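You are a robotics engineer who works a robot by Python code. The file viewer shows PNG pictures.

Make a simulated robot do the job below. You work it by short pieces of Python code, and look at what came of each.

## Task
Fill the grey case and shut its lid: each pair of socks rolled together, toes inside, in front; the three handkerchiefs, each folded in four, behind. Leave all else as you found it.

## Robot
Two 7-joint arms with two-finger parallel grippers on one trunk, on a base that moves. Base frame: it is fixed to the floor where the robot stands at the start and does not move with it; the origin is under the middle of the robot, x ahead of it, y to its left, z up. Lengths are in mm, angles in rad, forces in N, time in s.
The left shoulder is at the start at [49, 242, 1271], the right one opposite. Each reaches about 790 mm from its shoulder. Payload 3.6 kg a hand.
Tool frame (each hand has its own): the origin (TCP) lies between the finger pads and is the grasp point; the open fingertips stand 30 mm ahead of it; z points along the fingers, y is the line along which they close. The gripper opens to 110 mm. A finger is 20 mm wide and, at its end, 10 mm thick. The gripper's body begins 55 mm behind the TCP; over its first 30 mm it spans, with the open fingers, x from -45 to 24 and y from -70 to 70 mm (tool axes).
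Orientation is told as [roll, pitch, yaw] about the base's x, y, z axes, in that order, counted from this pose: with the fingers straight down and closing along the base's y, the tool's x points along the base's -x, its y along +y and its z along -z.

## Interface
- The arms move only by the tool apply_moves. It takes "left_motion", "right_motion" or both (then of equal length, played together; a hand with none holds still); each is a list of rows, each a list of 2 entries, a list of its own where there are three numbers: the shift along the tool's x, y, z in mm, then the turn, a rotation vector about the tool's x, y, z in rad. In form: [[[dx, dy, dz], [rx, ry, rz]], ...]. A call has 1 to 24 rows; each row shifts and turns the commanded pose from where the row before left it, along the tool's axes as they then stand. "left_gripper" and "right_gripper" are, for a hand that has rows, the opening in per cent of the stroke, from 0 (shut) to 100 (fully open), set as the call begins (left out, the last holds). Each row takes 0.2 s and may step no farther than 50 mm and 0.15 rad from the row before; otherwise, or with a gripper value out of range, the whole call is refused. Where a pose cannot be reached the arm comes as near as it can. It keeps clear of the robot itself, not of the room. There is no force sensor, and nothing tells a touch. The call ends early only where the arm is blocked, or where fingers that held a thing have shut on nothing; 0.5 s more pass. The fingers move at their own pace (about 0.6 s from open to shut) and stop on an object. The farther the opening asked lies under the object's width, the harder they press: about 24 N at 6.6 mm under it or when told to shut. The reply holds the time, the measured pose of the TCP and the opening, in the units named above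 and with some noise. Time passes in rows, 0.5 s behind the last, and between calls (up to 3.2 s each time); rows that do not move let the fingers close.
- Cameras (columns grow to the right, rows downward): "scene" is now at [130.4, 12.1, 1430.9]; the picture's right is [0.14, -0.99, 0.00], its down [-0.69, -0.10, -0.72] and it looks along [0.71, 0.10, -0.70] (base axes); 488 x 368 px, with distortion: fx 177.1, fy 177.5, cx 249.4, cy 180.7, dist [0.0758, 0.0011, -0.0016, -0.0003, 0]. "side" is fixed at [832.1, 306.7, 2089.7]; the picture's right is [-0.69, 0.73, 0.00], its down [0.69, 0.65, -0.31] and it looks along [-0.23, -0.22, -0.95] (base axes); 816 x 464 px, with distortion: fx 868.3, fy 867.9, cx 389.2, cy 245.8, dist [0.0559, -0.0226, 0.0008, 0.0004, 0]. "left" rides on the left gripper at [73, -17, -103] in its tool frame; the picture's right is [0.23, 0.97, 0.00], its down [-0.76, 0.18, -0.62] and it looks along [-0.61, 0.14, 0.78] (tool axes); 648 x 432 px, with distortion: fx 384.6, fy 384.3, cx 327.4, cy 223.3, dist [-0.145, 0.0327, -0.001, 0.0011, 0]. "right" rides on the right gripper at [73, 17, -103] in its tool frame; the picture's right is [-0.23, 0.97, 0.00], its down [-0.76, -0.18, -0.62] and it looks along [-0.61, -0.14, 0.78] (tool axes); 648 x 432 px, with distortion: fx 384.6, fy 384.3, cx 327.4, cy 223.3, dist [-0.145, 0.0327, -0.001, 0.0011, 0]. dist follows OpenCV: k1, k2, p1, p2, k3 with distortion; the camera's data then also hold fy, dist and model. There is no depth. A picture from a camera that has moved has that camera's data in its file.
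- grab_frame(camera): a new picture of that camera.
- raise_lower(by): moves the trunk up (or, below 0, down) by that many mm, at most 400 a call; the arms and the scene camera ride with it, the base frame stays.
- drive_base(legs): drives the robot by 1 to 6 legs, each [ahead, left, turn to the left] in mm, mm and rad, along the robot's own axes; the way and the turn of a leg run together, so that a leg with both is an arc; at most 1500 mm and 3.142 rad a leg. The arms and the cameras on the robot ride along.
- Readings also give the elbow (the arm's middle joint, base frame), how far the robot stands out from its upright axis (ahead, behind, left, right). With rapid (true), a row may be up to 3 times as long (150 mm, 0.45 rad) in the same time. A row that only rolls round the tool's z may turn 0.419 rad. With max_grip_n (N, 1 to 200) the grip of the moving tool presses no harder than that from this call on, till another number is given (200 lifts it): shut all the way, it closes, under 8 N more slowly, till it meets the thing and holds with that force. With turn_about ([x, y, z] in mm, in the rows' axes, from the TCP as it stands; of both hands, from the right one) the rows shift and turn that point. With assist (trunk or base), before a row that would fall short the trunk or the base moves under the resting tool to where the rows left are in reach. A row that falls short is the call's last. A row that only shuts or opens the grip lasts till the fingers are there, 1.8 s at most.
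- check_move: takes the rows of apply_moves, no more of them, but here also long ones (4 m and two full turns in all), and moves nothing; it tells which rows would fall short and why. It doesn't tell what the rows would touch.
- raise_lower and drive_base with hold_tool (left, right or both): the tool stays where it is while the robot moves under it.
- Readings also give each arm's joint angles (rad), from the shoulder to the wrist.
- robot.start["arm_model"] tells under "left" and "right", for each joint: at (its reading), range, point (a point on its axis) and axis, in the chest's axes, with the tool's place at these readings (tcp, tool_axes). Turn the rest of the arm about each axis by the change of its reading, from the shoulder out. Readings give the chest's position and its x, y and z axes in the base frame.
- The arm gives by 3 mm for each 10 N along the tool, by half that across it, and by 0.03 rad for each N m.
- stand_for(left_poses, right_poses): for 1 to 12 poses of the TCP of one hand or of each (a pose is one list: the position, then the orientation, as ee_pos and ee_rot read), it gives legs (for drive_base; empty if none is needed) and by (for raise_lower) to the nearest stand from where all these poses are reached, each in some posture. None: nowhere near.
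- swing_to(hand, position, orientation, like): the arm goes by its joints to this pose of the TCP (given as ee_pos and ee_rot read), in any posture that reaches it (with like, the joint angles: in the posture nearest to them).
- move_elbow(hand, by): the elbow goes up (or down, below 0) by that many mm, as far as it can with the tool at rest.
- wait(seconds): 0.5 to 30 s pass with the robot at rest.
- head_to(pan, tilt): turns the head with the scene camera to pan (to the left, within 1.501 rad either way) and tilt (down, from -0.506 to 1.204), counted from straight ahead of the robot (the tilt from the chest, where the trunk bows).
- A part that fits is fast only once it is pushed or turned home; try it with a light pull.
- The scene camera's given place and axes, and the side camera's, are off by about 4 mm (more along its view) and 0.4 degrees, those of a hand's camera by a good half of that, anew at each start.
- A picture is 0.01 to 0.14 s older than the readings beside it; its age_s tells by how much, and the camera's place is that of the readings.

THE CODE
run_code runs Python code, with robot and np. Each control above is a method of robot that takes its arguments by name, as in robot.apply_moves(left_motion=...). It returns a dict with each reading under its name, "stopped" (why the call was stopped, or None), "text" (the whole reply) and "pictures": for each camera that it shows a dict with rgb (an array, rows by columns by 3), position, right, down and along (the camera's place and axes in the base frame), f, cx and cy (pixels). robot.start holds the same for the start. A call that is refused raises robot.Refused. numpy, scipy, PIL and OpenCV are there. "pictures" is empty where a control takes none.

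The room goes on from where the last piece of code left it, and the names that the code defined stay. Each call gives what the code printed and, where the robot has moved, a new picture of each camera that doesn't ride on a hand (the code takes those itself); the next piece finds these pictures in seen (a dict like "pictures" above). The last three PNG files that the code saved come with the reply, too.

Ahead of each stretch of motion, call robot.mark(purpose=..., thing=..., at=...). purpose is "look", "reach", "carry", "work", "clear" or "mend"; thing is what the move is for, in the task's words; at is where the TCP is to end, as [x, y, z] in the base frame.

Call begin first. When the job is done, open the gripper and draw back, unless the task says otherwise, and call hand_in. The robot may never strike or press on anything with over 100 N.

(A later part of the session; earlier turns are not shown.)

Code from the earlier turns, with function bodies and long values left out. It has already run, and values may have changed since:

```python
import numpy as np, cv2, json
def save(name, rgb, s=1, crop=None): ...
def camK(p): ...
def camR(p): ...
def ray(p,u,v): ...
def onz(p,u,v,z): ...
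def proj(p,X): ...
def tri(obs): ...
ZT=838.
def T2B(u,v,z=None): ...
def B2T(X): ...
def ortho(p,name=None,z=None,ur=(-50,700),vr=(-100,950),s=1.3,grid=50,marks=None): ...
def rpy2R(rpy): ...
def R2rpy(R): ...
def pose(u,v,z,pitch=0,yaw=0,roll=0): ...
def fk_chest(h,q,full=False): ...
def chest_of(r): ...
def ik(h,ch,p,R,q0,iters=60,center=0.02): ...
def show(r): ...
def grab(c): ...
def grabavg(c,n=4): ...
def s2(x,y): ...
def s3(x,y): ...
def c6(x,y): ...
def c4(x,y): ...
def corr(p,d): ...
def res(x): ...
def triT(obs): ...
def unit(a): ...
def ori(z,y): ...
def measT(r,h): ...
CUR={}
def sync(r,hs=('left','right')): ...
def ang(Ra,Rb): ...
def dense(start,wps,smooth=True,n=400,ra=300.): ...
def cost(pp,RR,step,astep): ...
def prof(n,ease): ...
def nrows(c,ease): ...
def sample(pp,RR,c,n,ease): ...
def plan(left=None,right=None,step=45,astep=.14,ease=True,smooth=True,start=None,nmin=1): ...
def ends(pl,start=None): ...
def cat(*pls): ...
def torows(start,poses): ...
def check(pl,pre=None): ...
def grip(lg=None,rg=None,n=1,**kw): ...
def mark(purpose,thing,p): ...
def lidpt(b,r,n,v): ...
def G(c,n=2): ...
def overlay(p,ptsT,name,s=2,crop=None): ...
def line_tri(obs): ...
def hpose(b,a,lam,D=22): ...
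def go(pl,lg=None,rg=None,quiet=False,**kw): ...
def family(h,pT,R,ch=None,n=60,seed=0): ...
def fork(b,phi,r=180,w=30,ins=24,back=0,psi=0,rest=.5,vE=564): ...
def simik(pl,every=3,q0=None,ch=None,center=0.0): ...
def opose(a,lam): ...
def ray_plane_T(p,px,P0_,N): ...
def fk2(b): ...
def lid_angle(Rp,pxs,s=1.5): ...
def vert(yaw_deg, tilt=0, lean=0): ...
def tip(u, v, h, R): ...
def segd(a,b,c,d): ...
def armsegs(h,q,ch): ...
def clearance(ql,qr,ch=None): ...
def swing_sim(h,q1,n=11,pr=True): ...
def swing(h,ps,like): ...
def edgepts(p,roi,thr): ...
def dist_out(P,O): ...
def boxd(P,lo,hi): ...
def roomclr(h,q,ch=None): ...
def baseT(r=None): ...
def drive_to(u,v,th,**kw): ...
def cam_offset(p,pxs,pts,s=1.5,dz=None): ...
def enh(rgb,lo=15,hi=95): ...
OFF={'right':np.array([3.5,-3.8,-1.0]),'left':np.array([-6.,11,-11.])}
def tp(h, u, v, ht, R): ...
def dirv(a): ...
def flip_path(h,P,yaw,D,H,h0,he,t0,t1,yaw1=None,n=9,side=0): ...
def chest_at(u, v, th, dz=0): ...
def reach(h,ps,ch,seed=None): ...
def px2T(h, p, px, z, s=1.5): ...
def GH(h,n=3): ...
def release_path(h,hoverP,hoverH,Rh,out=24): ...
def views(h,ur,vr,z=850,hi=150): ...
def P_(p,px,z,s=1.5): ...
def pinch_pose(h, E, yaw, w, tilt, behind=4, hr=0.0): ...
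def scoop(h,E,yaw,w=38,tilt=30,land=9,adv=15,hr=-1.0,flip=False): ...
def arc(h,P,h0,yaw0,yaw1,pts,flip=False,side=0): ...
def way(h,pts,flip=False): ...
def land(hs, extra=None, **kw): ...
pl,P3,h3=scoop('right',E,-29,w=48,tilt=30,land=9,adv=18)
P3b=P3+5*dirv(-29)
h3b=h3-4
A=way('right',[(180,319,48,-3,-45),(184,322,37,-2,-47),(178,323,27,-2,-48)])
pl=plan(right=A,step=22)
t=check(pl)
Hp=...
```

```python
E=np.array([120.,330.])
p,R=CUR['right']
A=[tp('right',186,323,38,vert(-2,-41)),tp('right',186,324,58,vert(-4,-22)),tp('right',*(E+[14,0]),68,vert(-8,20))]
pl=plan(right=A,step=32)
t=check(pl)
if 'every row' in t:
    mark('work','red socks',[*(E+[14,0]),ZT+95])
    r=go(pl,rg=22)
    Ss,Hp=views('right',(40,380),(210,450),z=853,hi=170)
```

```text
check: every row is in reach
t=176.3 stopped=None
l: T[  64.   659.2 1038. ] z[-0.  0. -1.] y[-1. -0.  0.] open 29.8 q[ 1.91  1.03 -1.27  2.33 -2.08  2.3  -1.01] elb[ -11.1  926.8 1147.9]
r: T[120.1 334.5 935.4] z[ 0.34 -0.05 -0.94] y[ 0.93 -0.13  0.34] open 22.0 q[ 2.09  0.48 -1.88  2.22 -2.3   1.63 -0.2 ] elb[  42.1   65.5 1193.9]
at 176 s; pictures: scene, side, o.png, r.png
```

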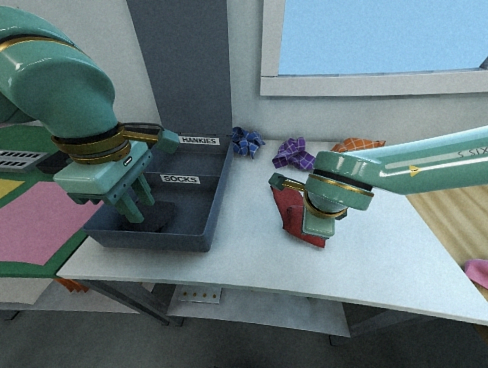

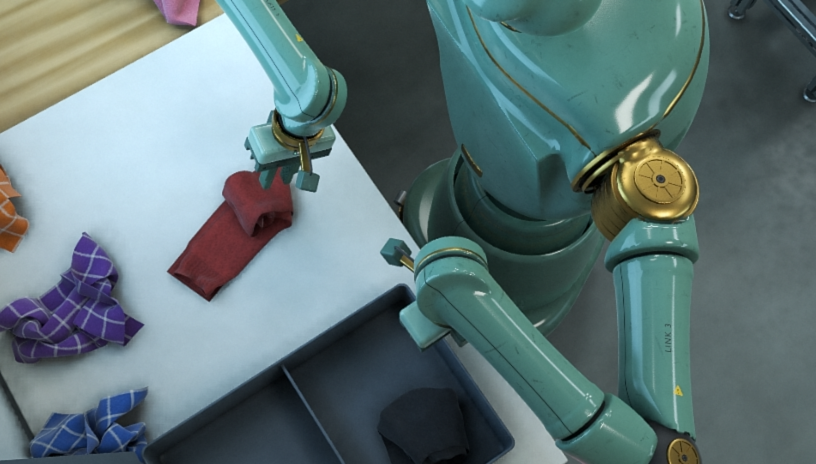

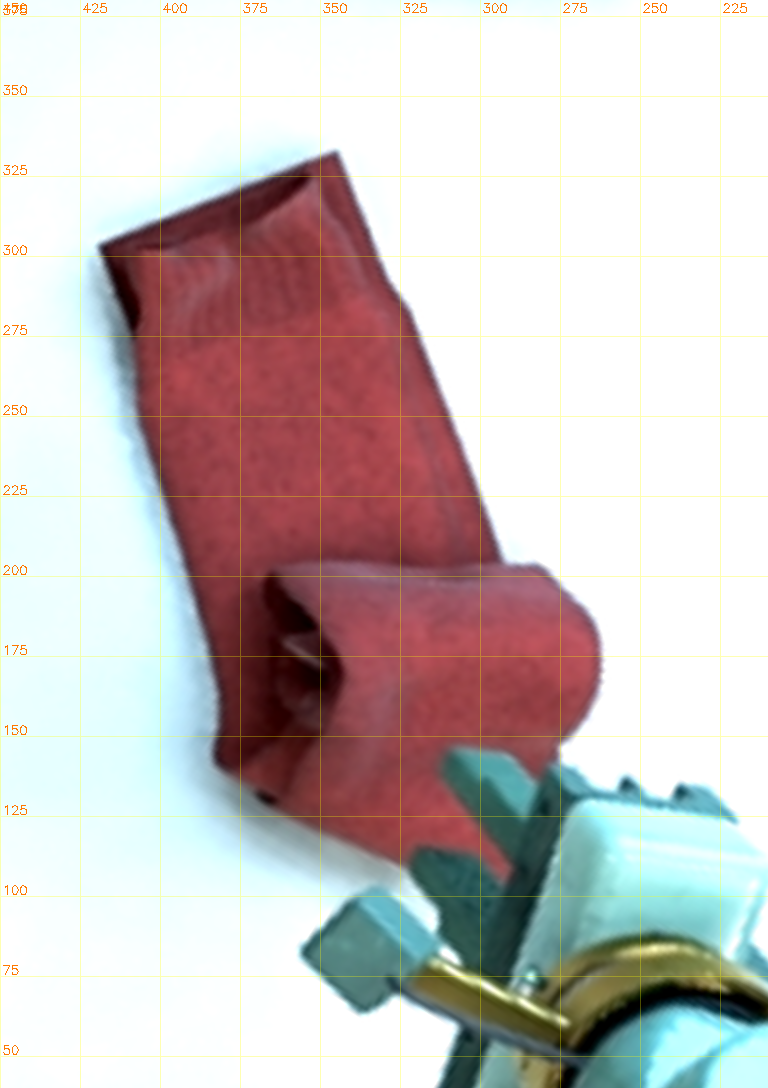

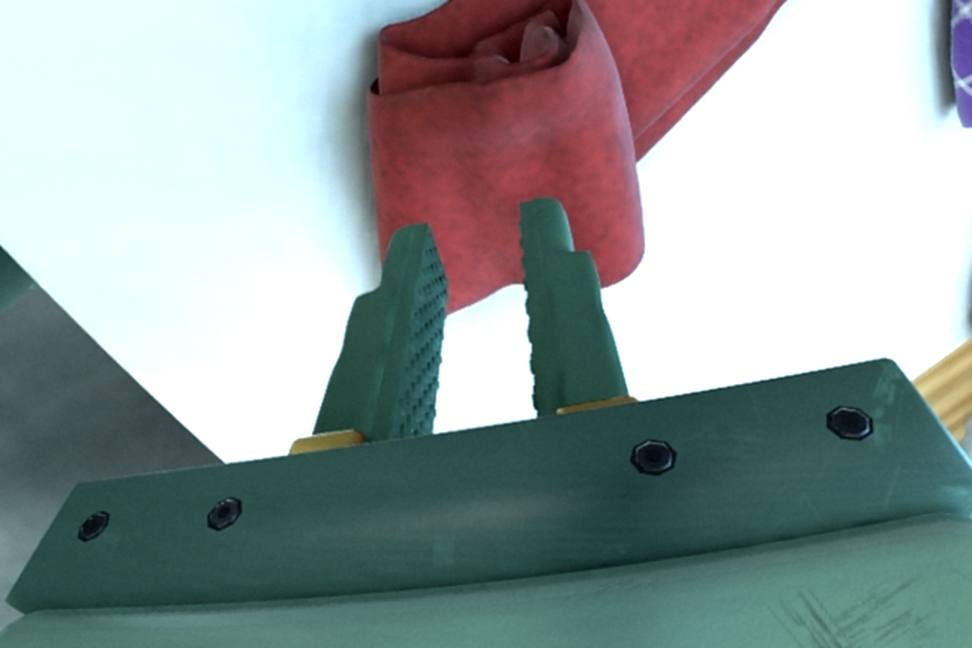

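```python
print(P_(Hp,(370,95),850).round(),P_(Hp,(381,255),850).round(),P_(Hp,(578,2),872).round(),P_(Hp,(643,250),865).round())
E=np.array([117.,326.])
pl,P4,h4=scoop('right',E,-6,w=58,tilt=30,land=10,adv=22)
t=check(pl)
if 'every row' in t:
    mark('work','red socks',[*P4,ZT+h4+26])
    r=go(pl,rg=58)
    Hp=GH('right',3);save('r.png',enh(Hp['rgb'],12,190),1.5);print(P4,h4)
```

```text
[126. 364. 850.] [103. 314. 850.] [191. 367. 872.] [193. 270. 865.]
check: every row is in reach
t=177.7 stopped=None
l: T[  64.   659.3 1038. ] z[-0.  0. -1.] y[-1. -0.  0.] open 29.8 q[ 1.91  1.03 -1.27  2.33 -2.08  2.3  -1.01] elb[ -11.1  926.8 1147.9]
r: T[135.2 327.  882.7] z[ 0.49 -0.05 -0.87] y[ 0.86 -0.09  0.5 ] open 58.0 q[ 2.01  0.45 -2.05  2.25 -2.64  1.58 -0.04] elb[  51.3   73.9 1168. ]
[153.9114183  322.12045361] 16.999999999999996
at 178 s; pictures: scene, side, r.png
```

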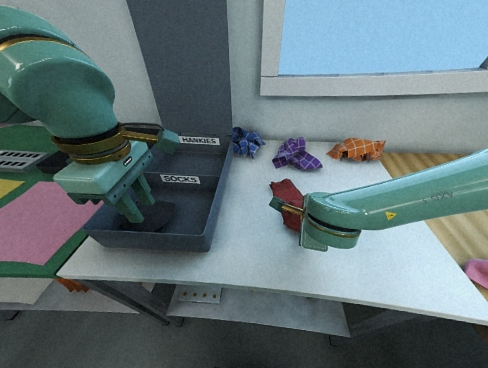

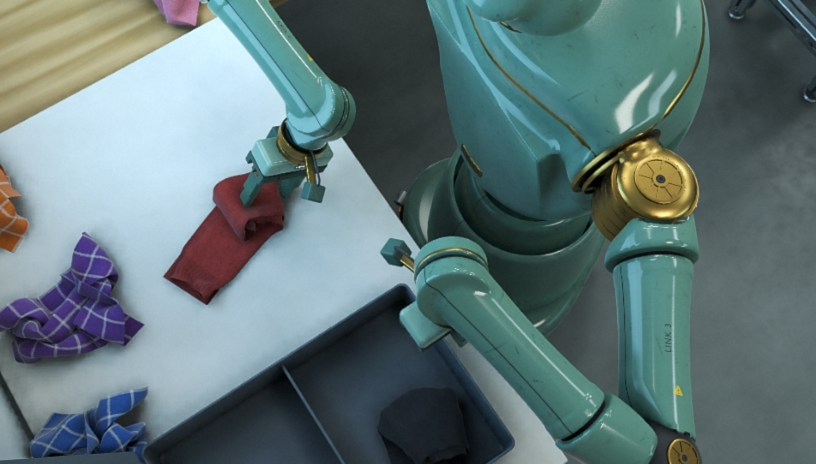

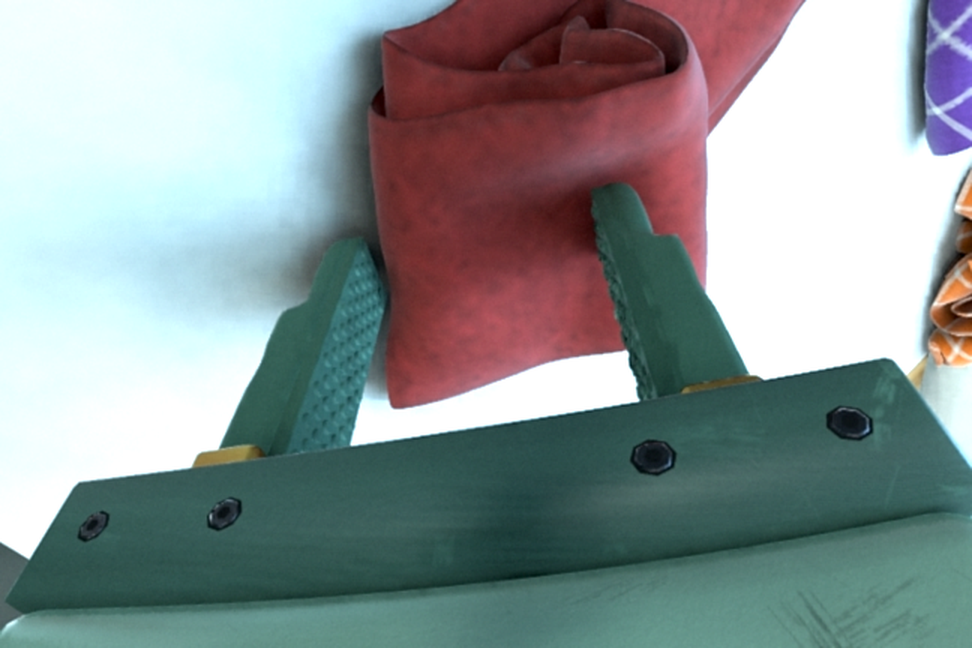

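```python
P4b=P4+8*dirv(-6);h4b=h4-5
r=go({'right':[tp('right',*P4b,h4b,vert(-6,30))]*4},rg=0)
Ss,Hp=views('right',(40,380),(210,450),z=853,hi=170);print(P4b,h4b)
```

```text
t=179.2 stopped=None
l: T[  64.   659.4 1038. ] z[-0.  0. -1.] y[-1. -0.  0.] open 29.8 q[ 1.91  1.03 -1.27  2.33 -2.08  2.3  -1.01] elb[ -11.1  926.8 1147.9]
r: T[142.7 325.8 877.6] z[ 0.5  -0.05 -0.87] y[ 0.86 -0.09  0.5 ] open 6.8 q[ 1.99  0.45 -2.06  2.22 -2.65  1.57 -0.05] elb[  51.5   73.  1164. ]
[161.86759346 321.2842259 ] 11.999999999999996
at 179 s; pictures: scene, side, o.png, r.png
```

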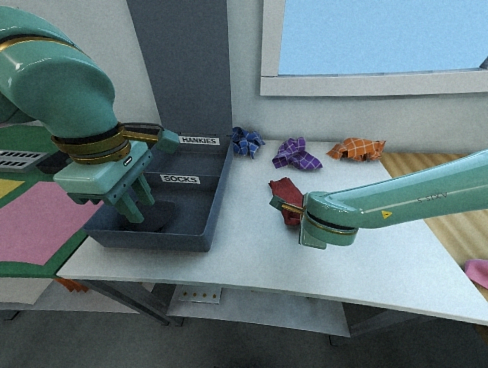

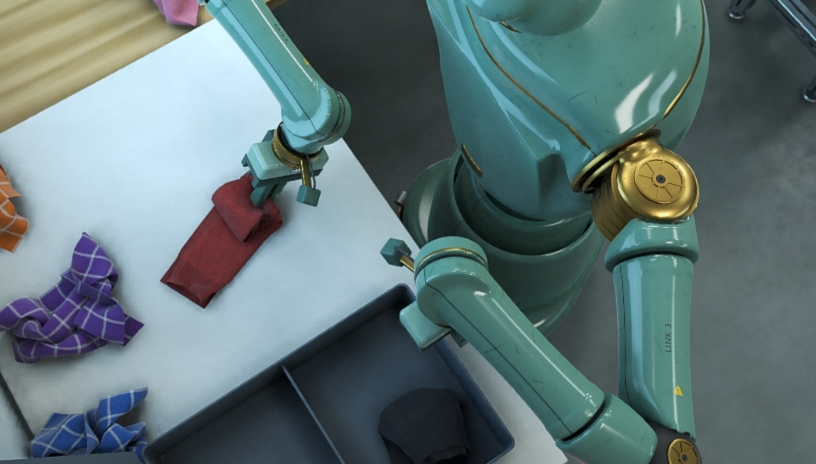

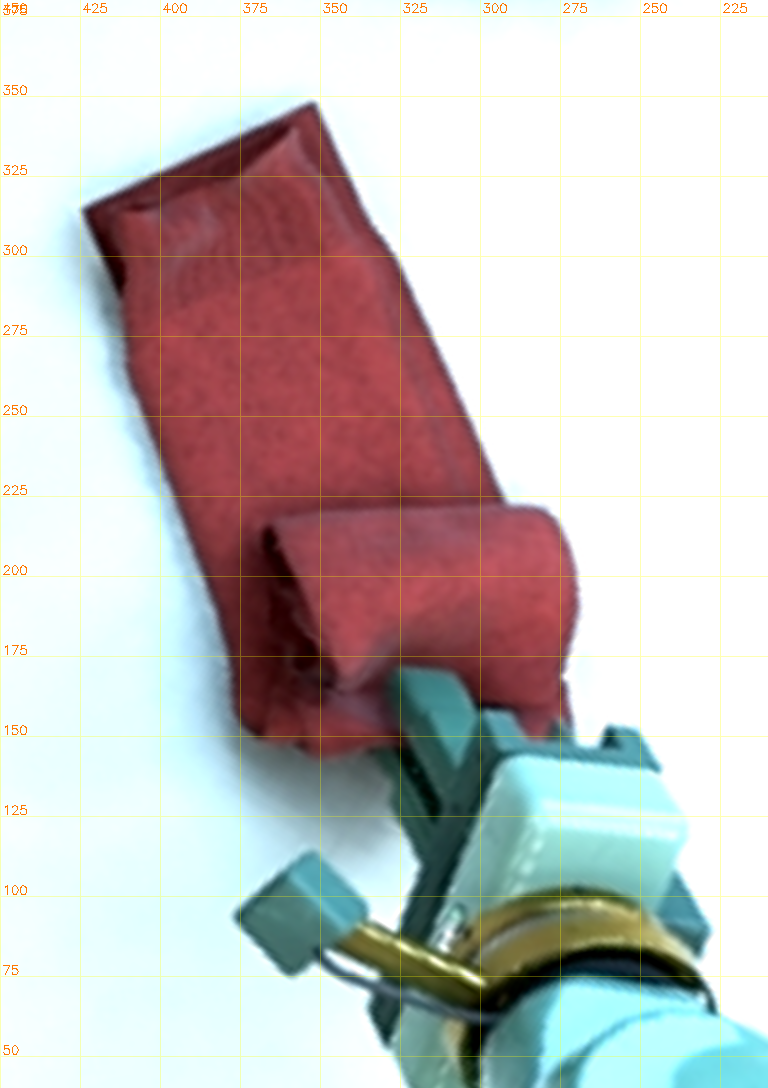

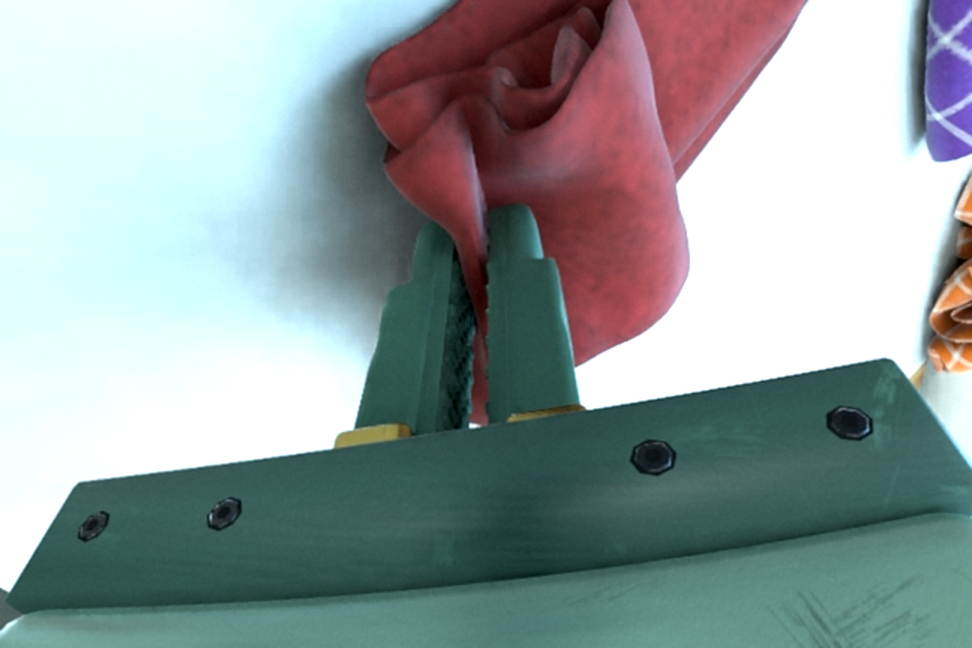

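```python
S0=np.array([42.,277.]);d=dirv(21)
pts=[(140,314,15,-6,27),(80,292,16,-6,21),(*S0,22,-6,16)]
for x,h,y,t_ in [(20,43,0,8),(46,57,10,-3),(78,62,21,-15),(108,57,32,-27)]:pts.append((*(S0+x*d),h,y,t_))
A=way('right',pts)
B=way('right',[(*(S0+135*d),44,40,-36),(*(S0+146*d),31,43,-41)])
pl=plan(right=A+B,step=30);t=check(pl)
if 'every row' in t:
    mark('work','red socks',[*(S0+146*d),ZT+54])
    k=int(np.argmin([np.linalg.norm(p[0]-A[-1][0]) for p in pl['right']]))+1
    r=go({'right':pl['right'][:k]});rest={'right':pl['right'][k:]}
    Ss,Hp=views('right',(0,300),(190,430),z=853,hi=170)
```

```text
check: right hand would fall short: row 5 (row 5: joint 4 at its end (1 is at the shoulder); short by 20.0 mm and 0.087 rad; another posture of the arm reaches the last pose; with assist the robot looks for a place from which the rows are in reach)
at 179 s; pictures: scene, side
```

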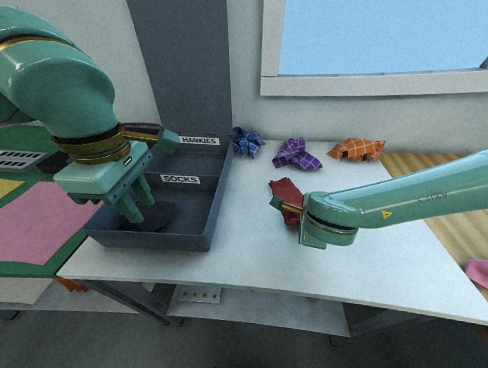

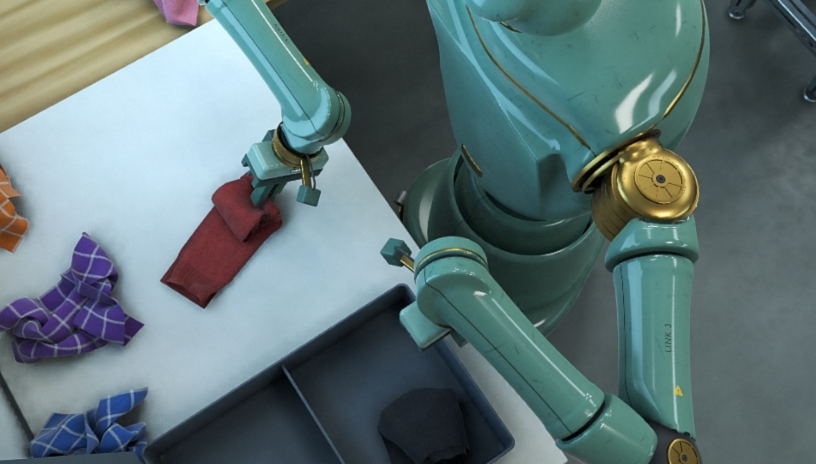

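```python
S0=np.array([48.,282.]);d=dirv(21)
pts=[(140,314,17,-6,25),(85,295,20,-6,11),(*S0,26,-6,2)]
for x,h,y,t_ in [(20,45,0,-3),(46,57,10,-9),(78,62,21,-18),(108,57,32,-28)]:pts.append((*(S0+x*d),h,y,t_))
A=way('right',pts)
B=way('right',[(*(S0+135*d),44,40,-36),(*(S0+146*d),31,43,-41)])
pl=plan(right=A+B,step=30);t=check(pl)
if 'every row' in t:
    mark('work','red socks',[*(S0+146*d),ZT+54])
    k=int(np.argmin([np.linalg.norm(p[0]-A[-1][0]) for p in pl['right']]))+1
    r=go({'right':pl['right'][:k]});rest={'right':pl['right'][k:]}
    Ss,Hp=views('right',(0,300),(190,430),z=853,hi=170)
```

```text
check: every row is in reach
t=182.2 stopped=None
l: T[  63.8  658.9 1038.2] z[-0.  0. -1.] y[-1. -0.  0.] open 29.8 q[ 1.91  1.03 -1.27  2.33 -2.08  2.3  -1.01] elb[ -11.1  926.8 1147.9]
r: T[154.  329.2 924.2] z[-0.39 -0.23 -0.89] y[ 0.76  0.46 -0.46] open 6.6 q[ 2.06  0.19 -2.06  1.43 -1.64  1.97 -1.74] elb[  70.6  150.9 1190. ]
at 182 s; pictures: scene, side, o.png, r.png
```

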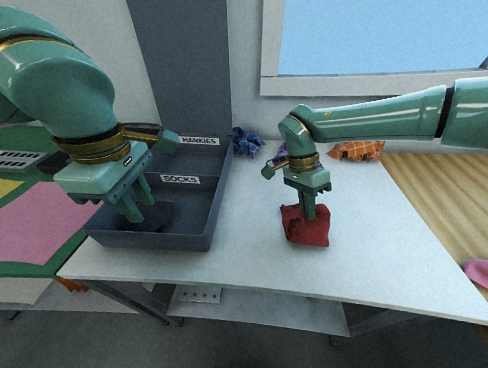

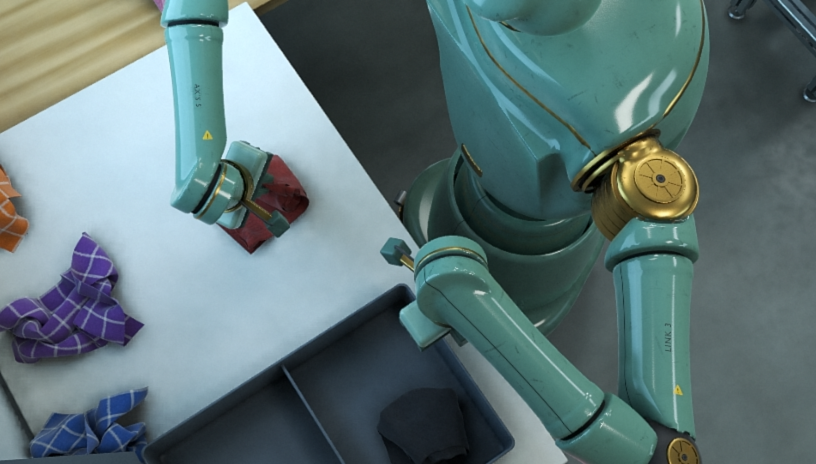

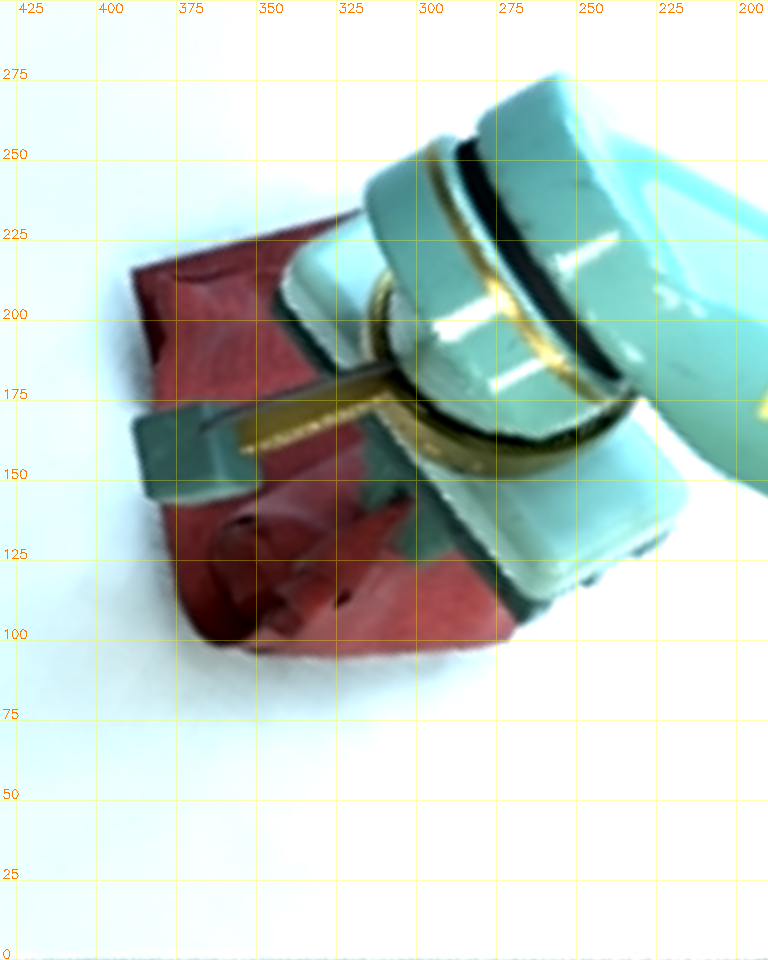

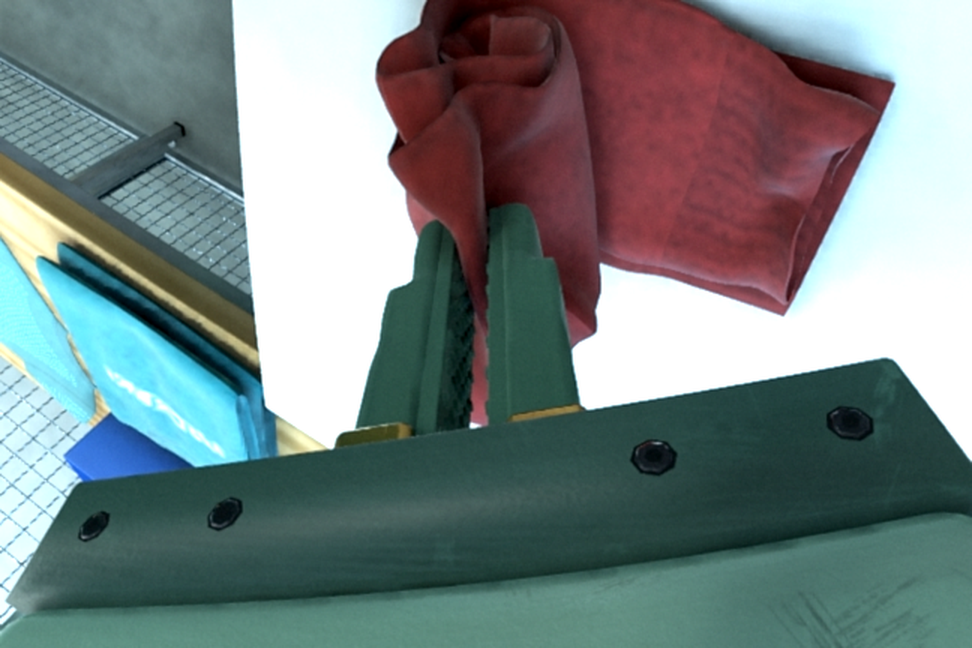

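```python
B=way('right',[(176,332,48,33,-36),(189,337,33,34,-42)])
pl=plan(right=B,step=24);t=check(pl)
if 'every row' in t:
    r=go(pl,quiet=True)
    Ss,Hp=views('right',(40,300),(220,430),z=858,hi=170)
```

```text
check: every row is in reach
at 183 s; pictures: scene, side, o.png, r.png
```

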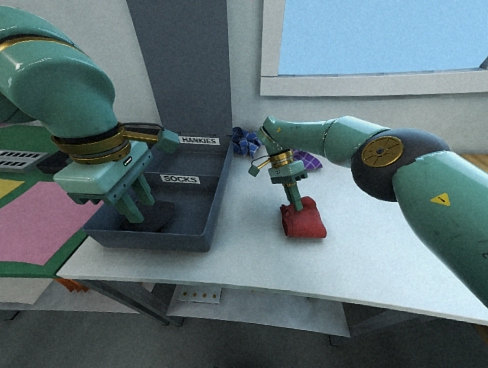

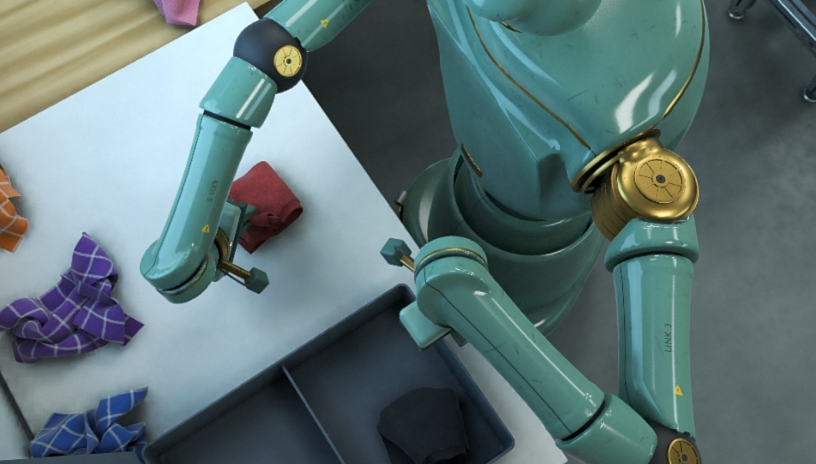

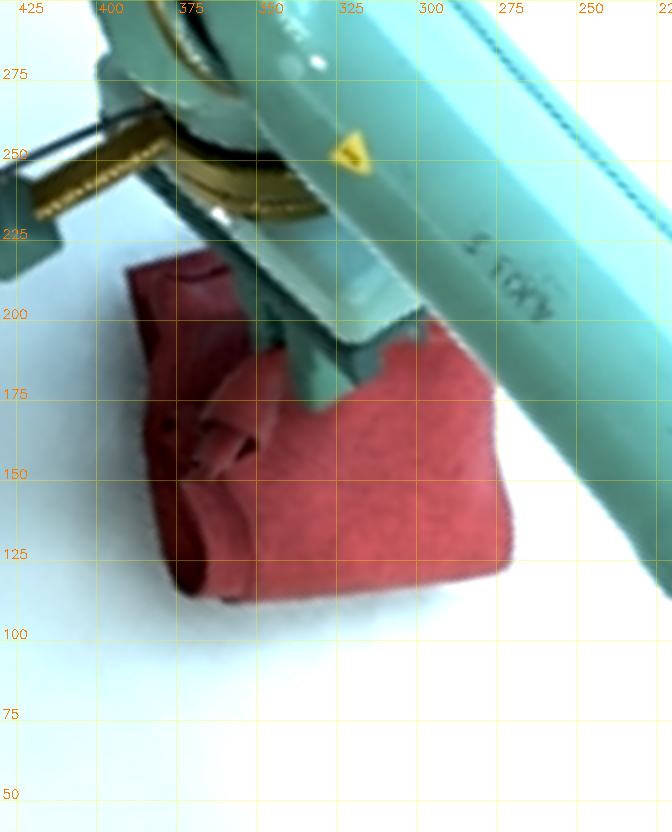

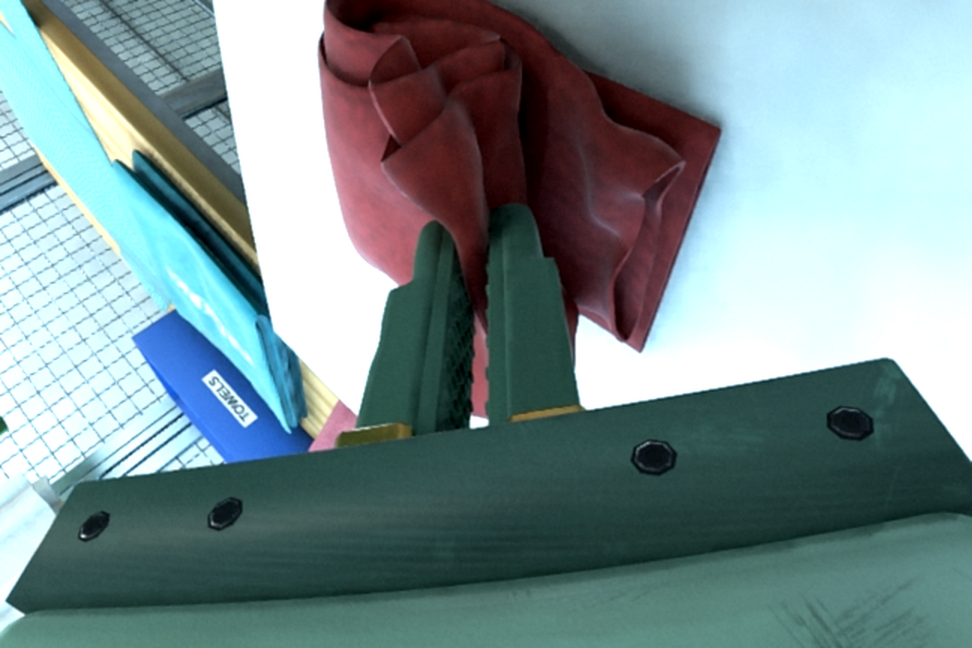

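```python
a=plan(right=way('right',[(203,341,30,33,-38)]),step=24)
e=ends(a)
b=plan(right=way('right',[(213,349,44,33,-33),(212,340,75,25,-18),(225,210,115,5,0),(230,130,120,0,0)]),step=40,start=e)
t=check(cat(a,b))
if 'every row' in t:
    go(a,quiet=True)
    mark('clear','red socks',[230,130,ZT+150])
    r=go(b,rg=22)
    Ss=G('side',6);Se=dict(Ss);Se['rgb']=enh(Ss['rgb'],12,170);ortho(Se,'o.png',z=860,ur=(60,290),vr=(230,440),s=4,grid=25)
    Sc=G('scene',5);save('c.png',enh(Sc['rgb'],10,200),6,(250,170,350,270))
```

```text
check: every row is in reach
t=186.8 stopped=None
l: T[  64.   659.3 1038. ] z[-0.  0. -1.] y[-1. -0.  0.] open 29.8 q[ 1.91  1.03 -1.27  2.33 -2.08  2.3  -1.01] elb[ -11.1  926.8 1147.9]
r: T[225.8 133.2 989.7] z[ 0. -0. -1.] y[ 1.   -0.01  0.  ] open 21.6 q[ 2.15  0.82 -1.9   1.58 -1.9   1.82 -1.48] elb[ -20.9  -21.2 1191. ]
at 187 s; pictures: scene, side, o.png, c.png
```

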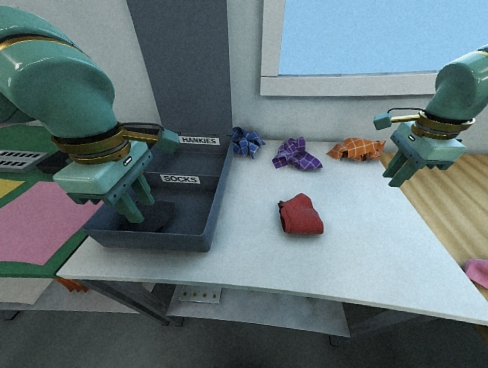

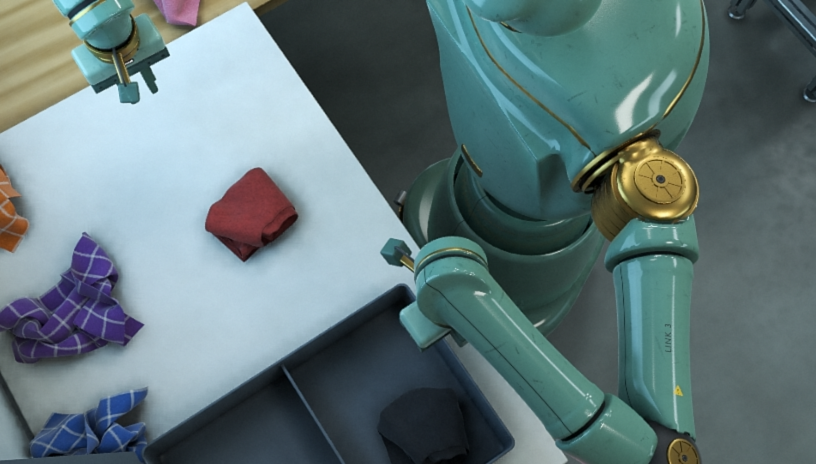

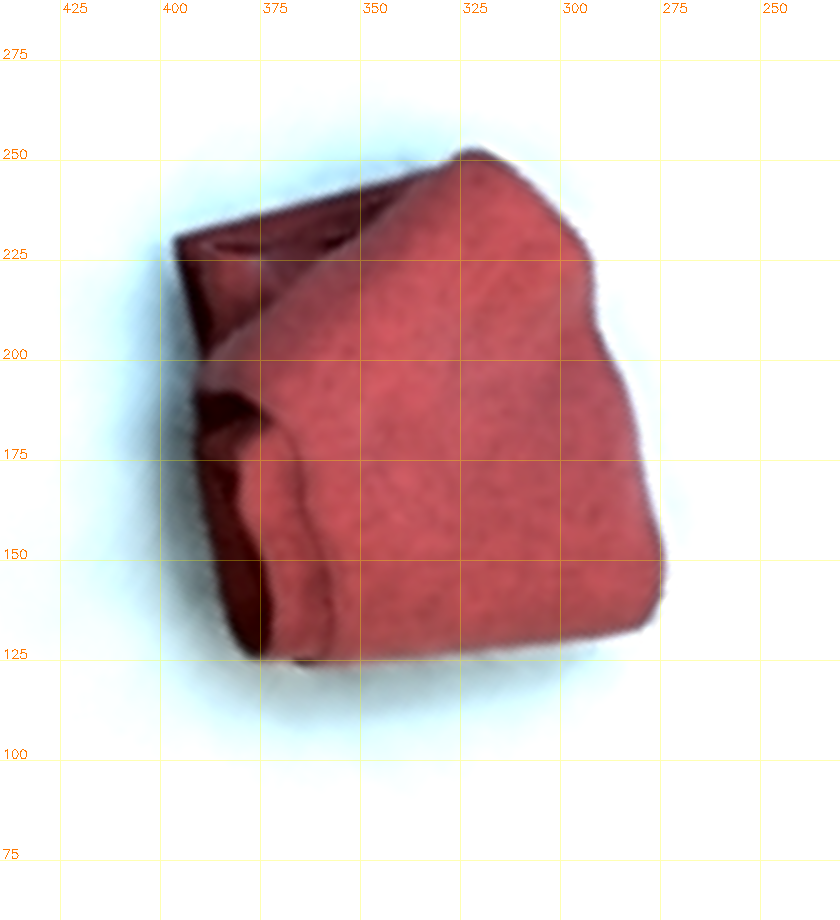

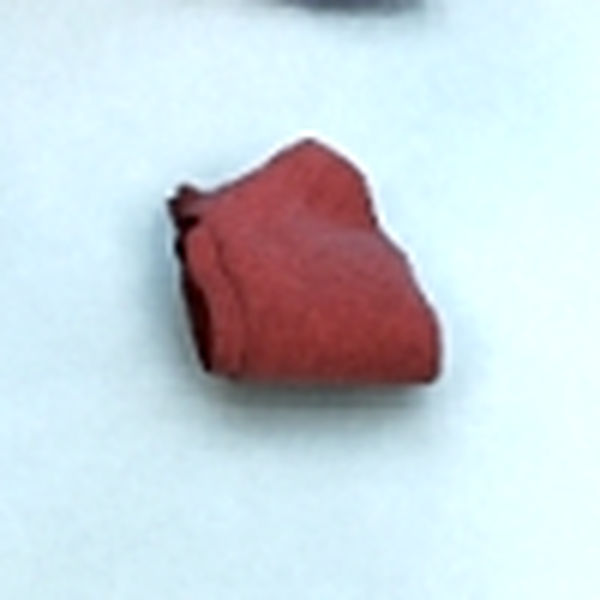

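```python
OFF['left']=np.array([-2.,13,-10])
GP=np.array([177.,346.]);RG=vert(192)
mark('reach','red socks',[*GP,ZT+39])
pl=plan(left=[tp('left',120,500,150,vert(186)),tp('left',*GP,85,RG)],step=45);t=check(pl)
if 'every row' in t:
    r=go(pl,lg=110)
    Hp=GH('left',3);save('r.png',enh(Hp['rgb'],12,190),1.5)
    Ss=G('side',4)
    ortho(Hp,'o.png',z=841,ur=(60,290),vr=(230,440),s=4,grid=25)
```

```text
check: every row is in reach
t=189.1 stopped=None
l: T[177.6 332.6 963.4] z[-0. -0. -1.] y[-0.98 -0.21  0.  ] open 109.7 q[ 1.79 -0.09 -1.45  1.26 -2.31  2.08 -0.67] elb[  99.9  610.2 1121. ]
r: T[225.9 133.3 989.7] z[ 0. -0. -1.] y[ 1. -0.  0.] open 21.6 q[ 2.15  0.82 -1.9   1.58 -1.9   1.82 -1.48] elb[ -20.2  -20.6 1190.9]
at 189 s; pictures: scene, side, r.png, o.png
```

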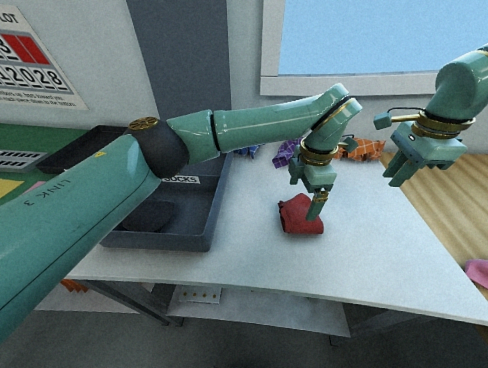

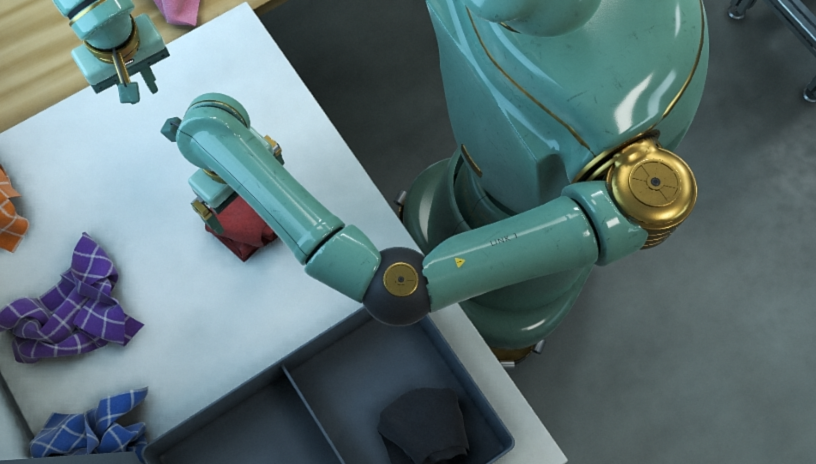

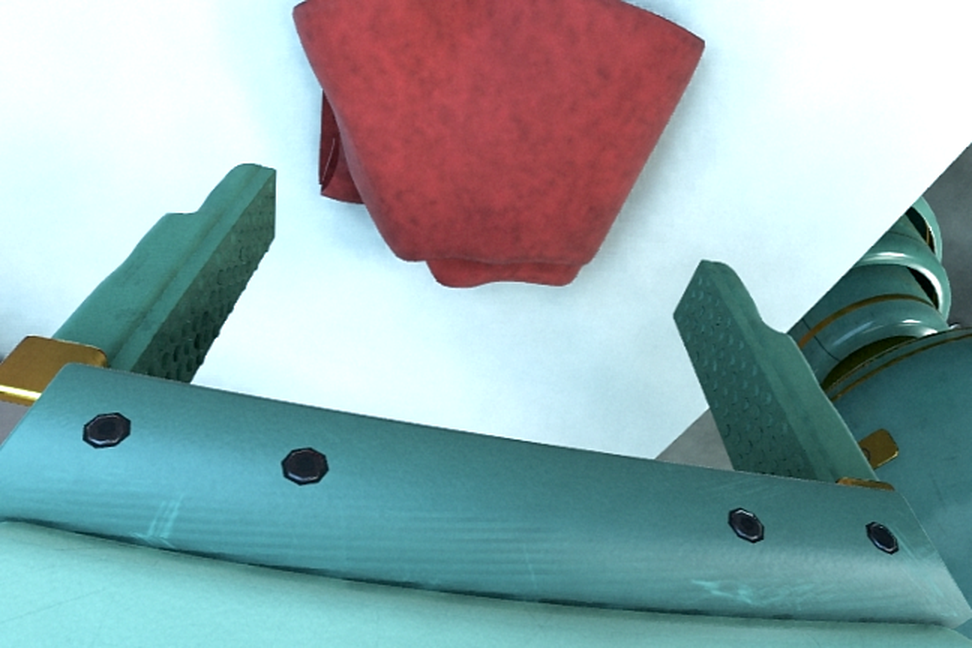

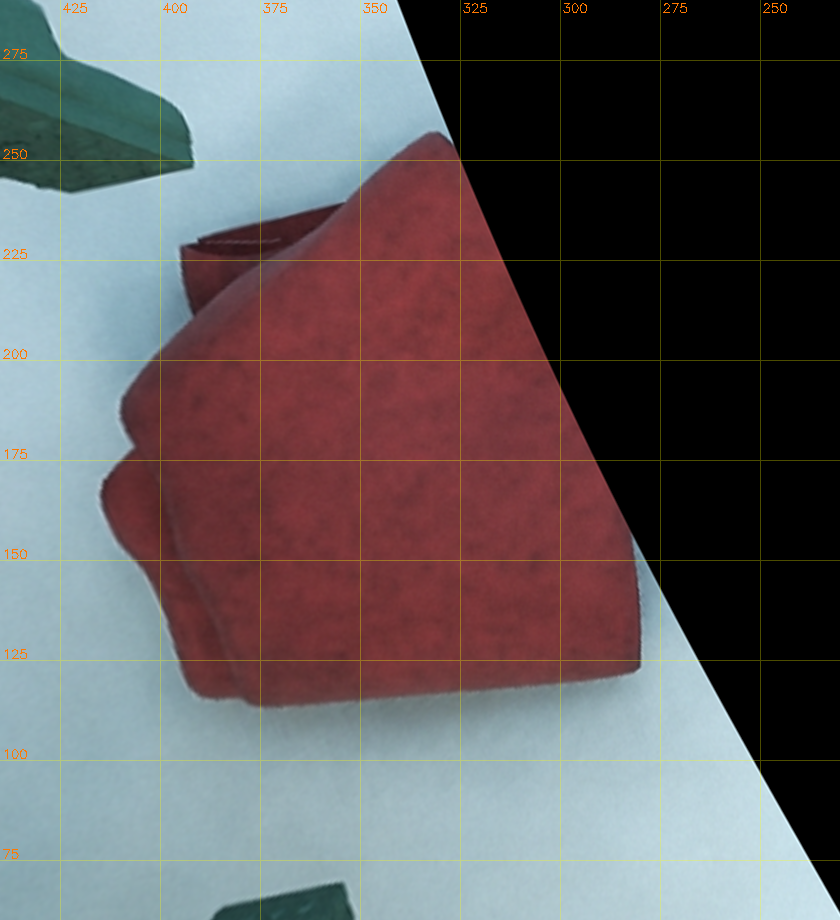

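```python
GP=np.array([176.,346.])
pl=plan(left=[tp('left',*GP,9,RG)],step=35)
go(pl,quiet=True)
r=grip(lg=0,n=2,max_grip_n=6)
Hp=GH('left',3);save('r.png',enh(Hp['rgb'],12,190),1.5)
Sc=G('scene',5);save('c.png',enh(Sc['rgb'],10,200),6,(250,170,350,270))
```

```text
t=196.2 stopped=None
l: T[177.  332.4 887.6] z[-0. -0. -1.] y[-0.98 -0.2   0.  ] open 35.0 q[ 1.63 -0.09 -1.49  1.26 -2.39  1.96 -0.62] elb[  95.6  611.1 1071.8]
r: T[225.8 133.2 989.6] z[ 0. -0. -1.] y[ 1. -0.  0.] open 21.6 q[ 2.15  0.82 -1.9   1.58 -1.9   1.82 -1.48] elb[ -20.3  -19.9 1190.9]
at 197 s; pictures: scene, side, r.png, c.png
```

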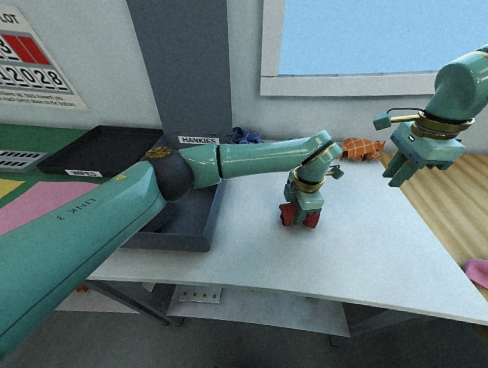

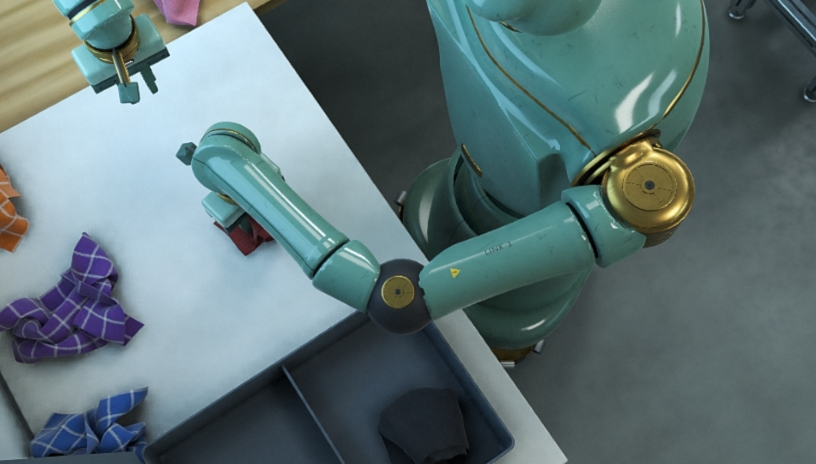

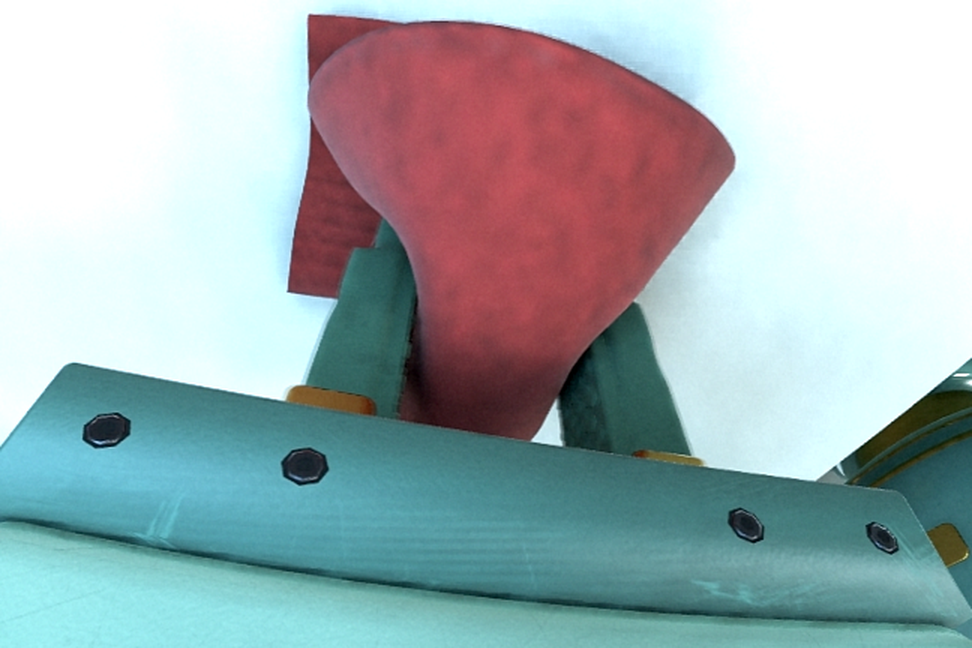

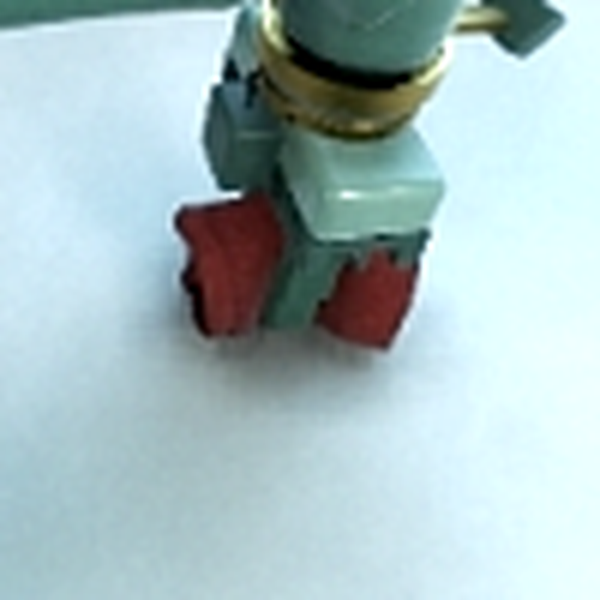

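```python
mark('carry','red socks',[124,645,ZT+46])
OFF['left']=np.array([-2.,13,-10])
W=[tp('left',182,348,70,RG),tp('left',186,400,160,vert(191)),tp('left',194,540,185,vert(189)),tp('left',200,644,160,vert(188))]
pl=plan(left=W,step=42);t=check(pl)
if 'every row' in t:
    r=go(pl)
    OFF['left']=np.array([-8.,12,-10])
    Hp=GH('left',3);save('r.png',enh(Hp['rgb'],5,120),1.5)
    Sc=G('scene',5);save('c.png',enh(Sc['rgb'],10,200),5,(60,120,260,280))
    ortho(Hp,'o.png',z=924,ur=(30,330),vr=(540,850),s=2.5,grid=25)
```

```text
check: every row is in reach
t=199.4 stopped=None
l: T[ 200.9  631.1 1038.3] z[ 0. -0. -1.] y[-0.99 -0.14  0.  ] open 28.7 q[ 1.97  0.77 -1.46  1.78 -2.18  2.22 -1.13] elb[  44.   866.  1164.9]
r: T[225.9 133.4 989.7] z[ 0. -0. -1.] y[ 1. -0.  0.] open 21.6 q[ 2.15  0.82 -1.9   1.58 -1.9   1.82 -1.48] elb[ -20.1  -21.  1191.1]
at 200 s; pictures: scene, side, r.png, c.png, o.png
```

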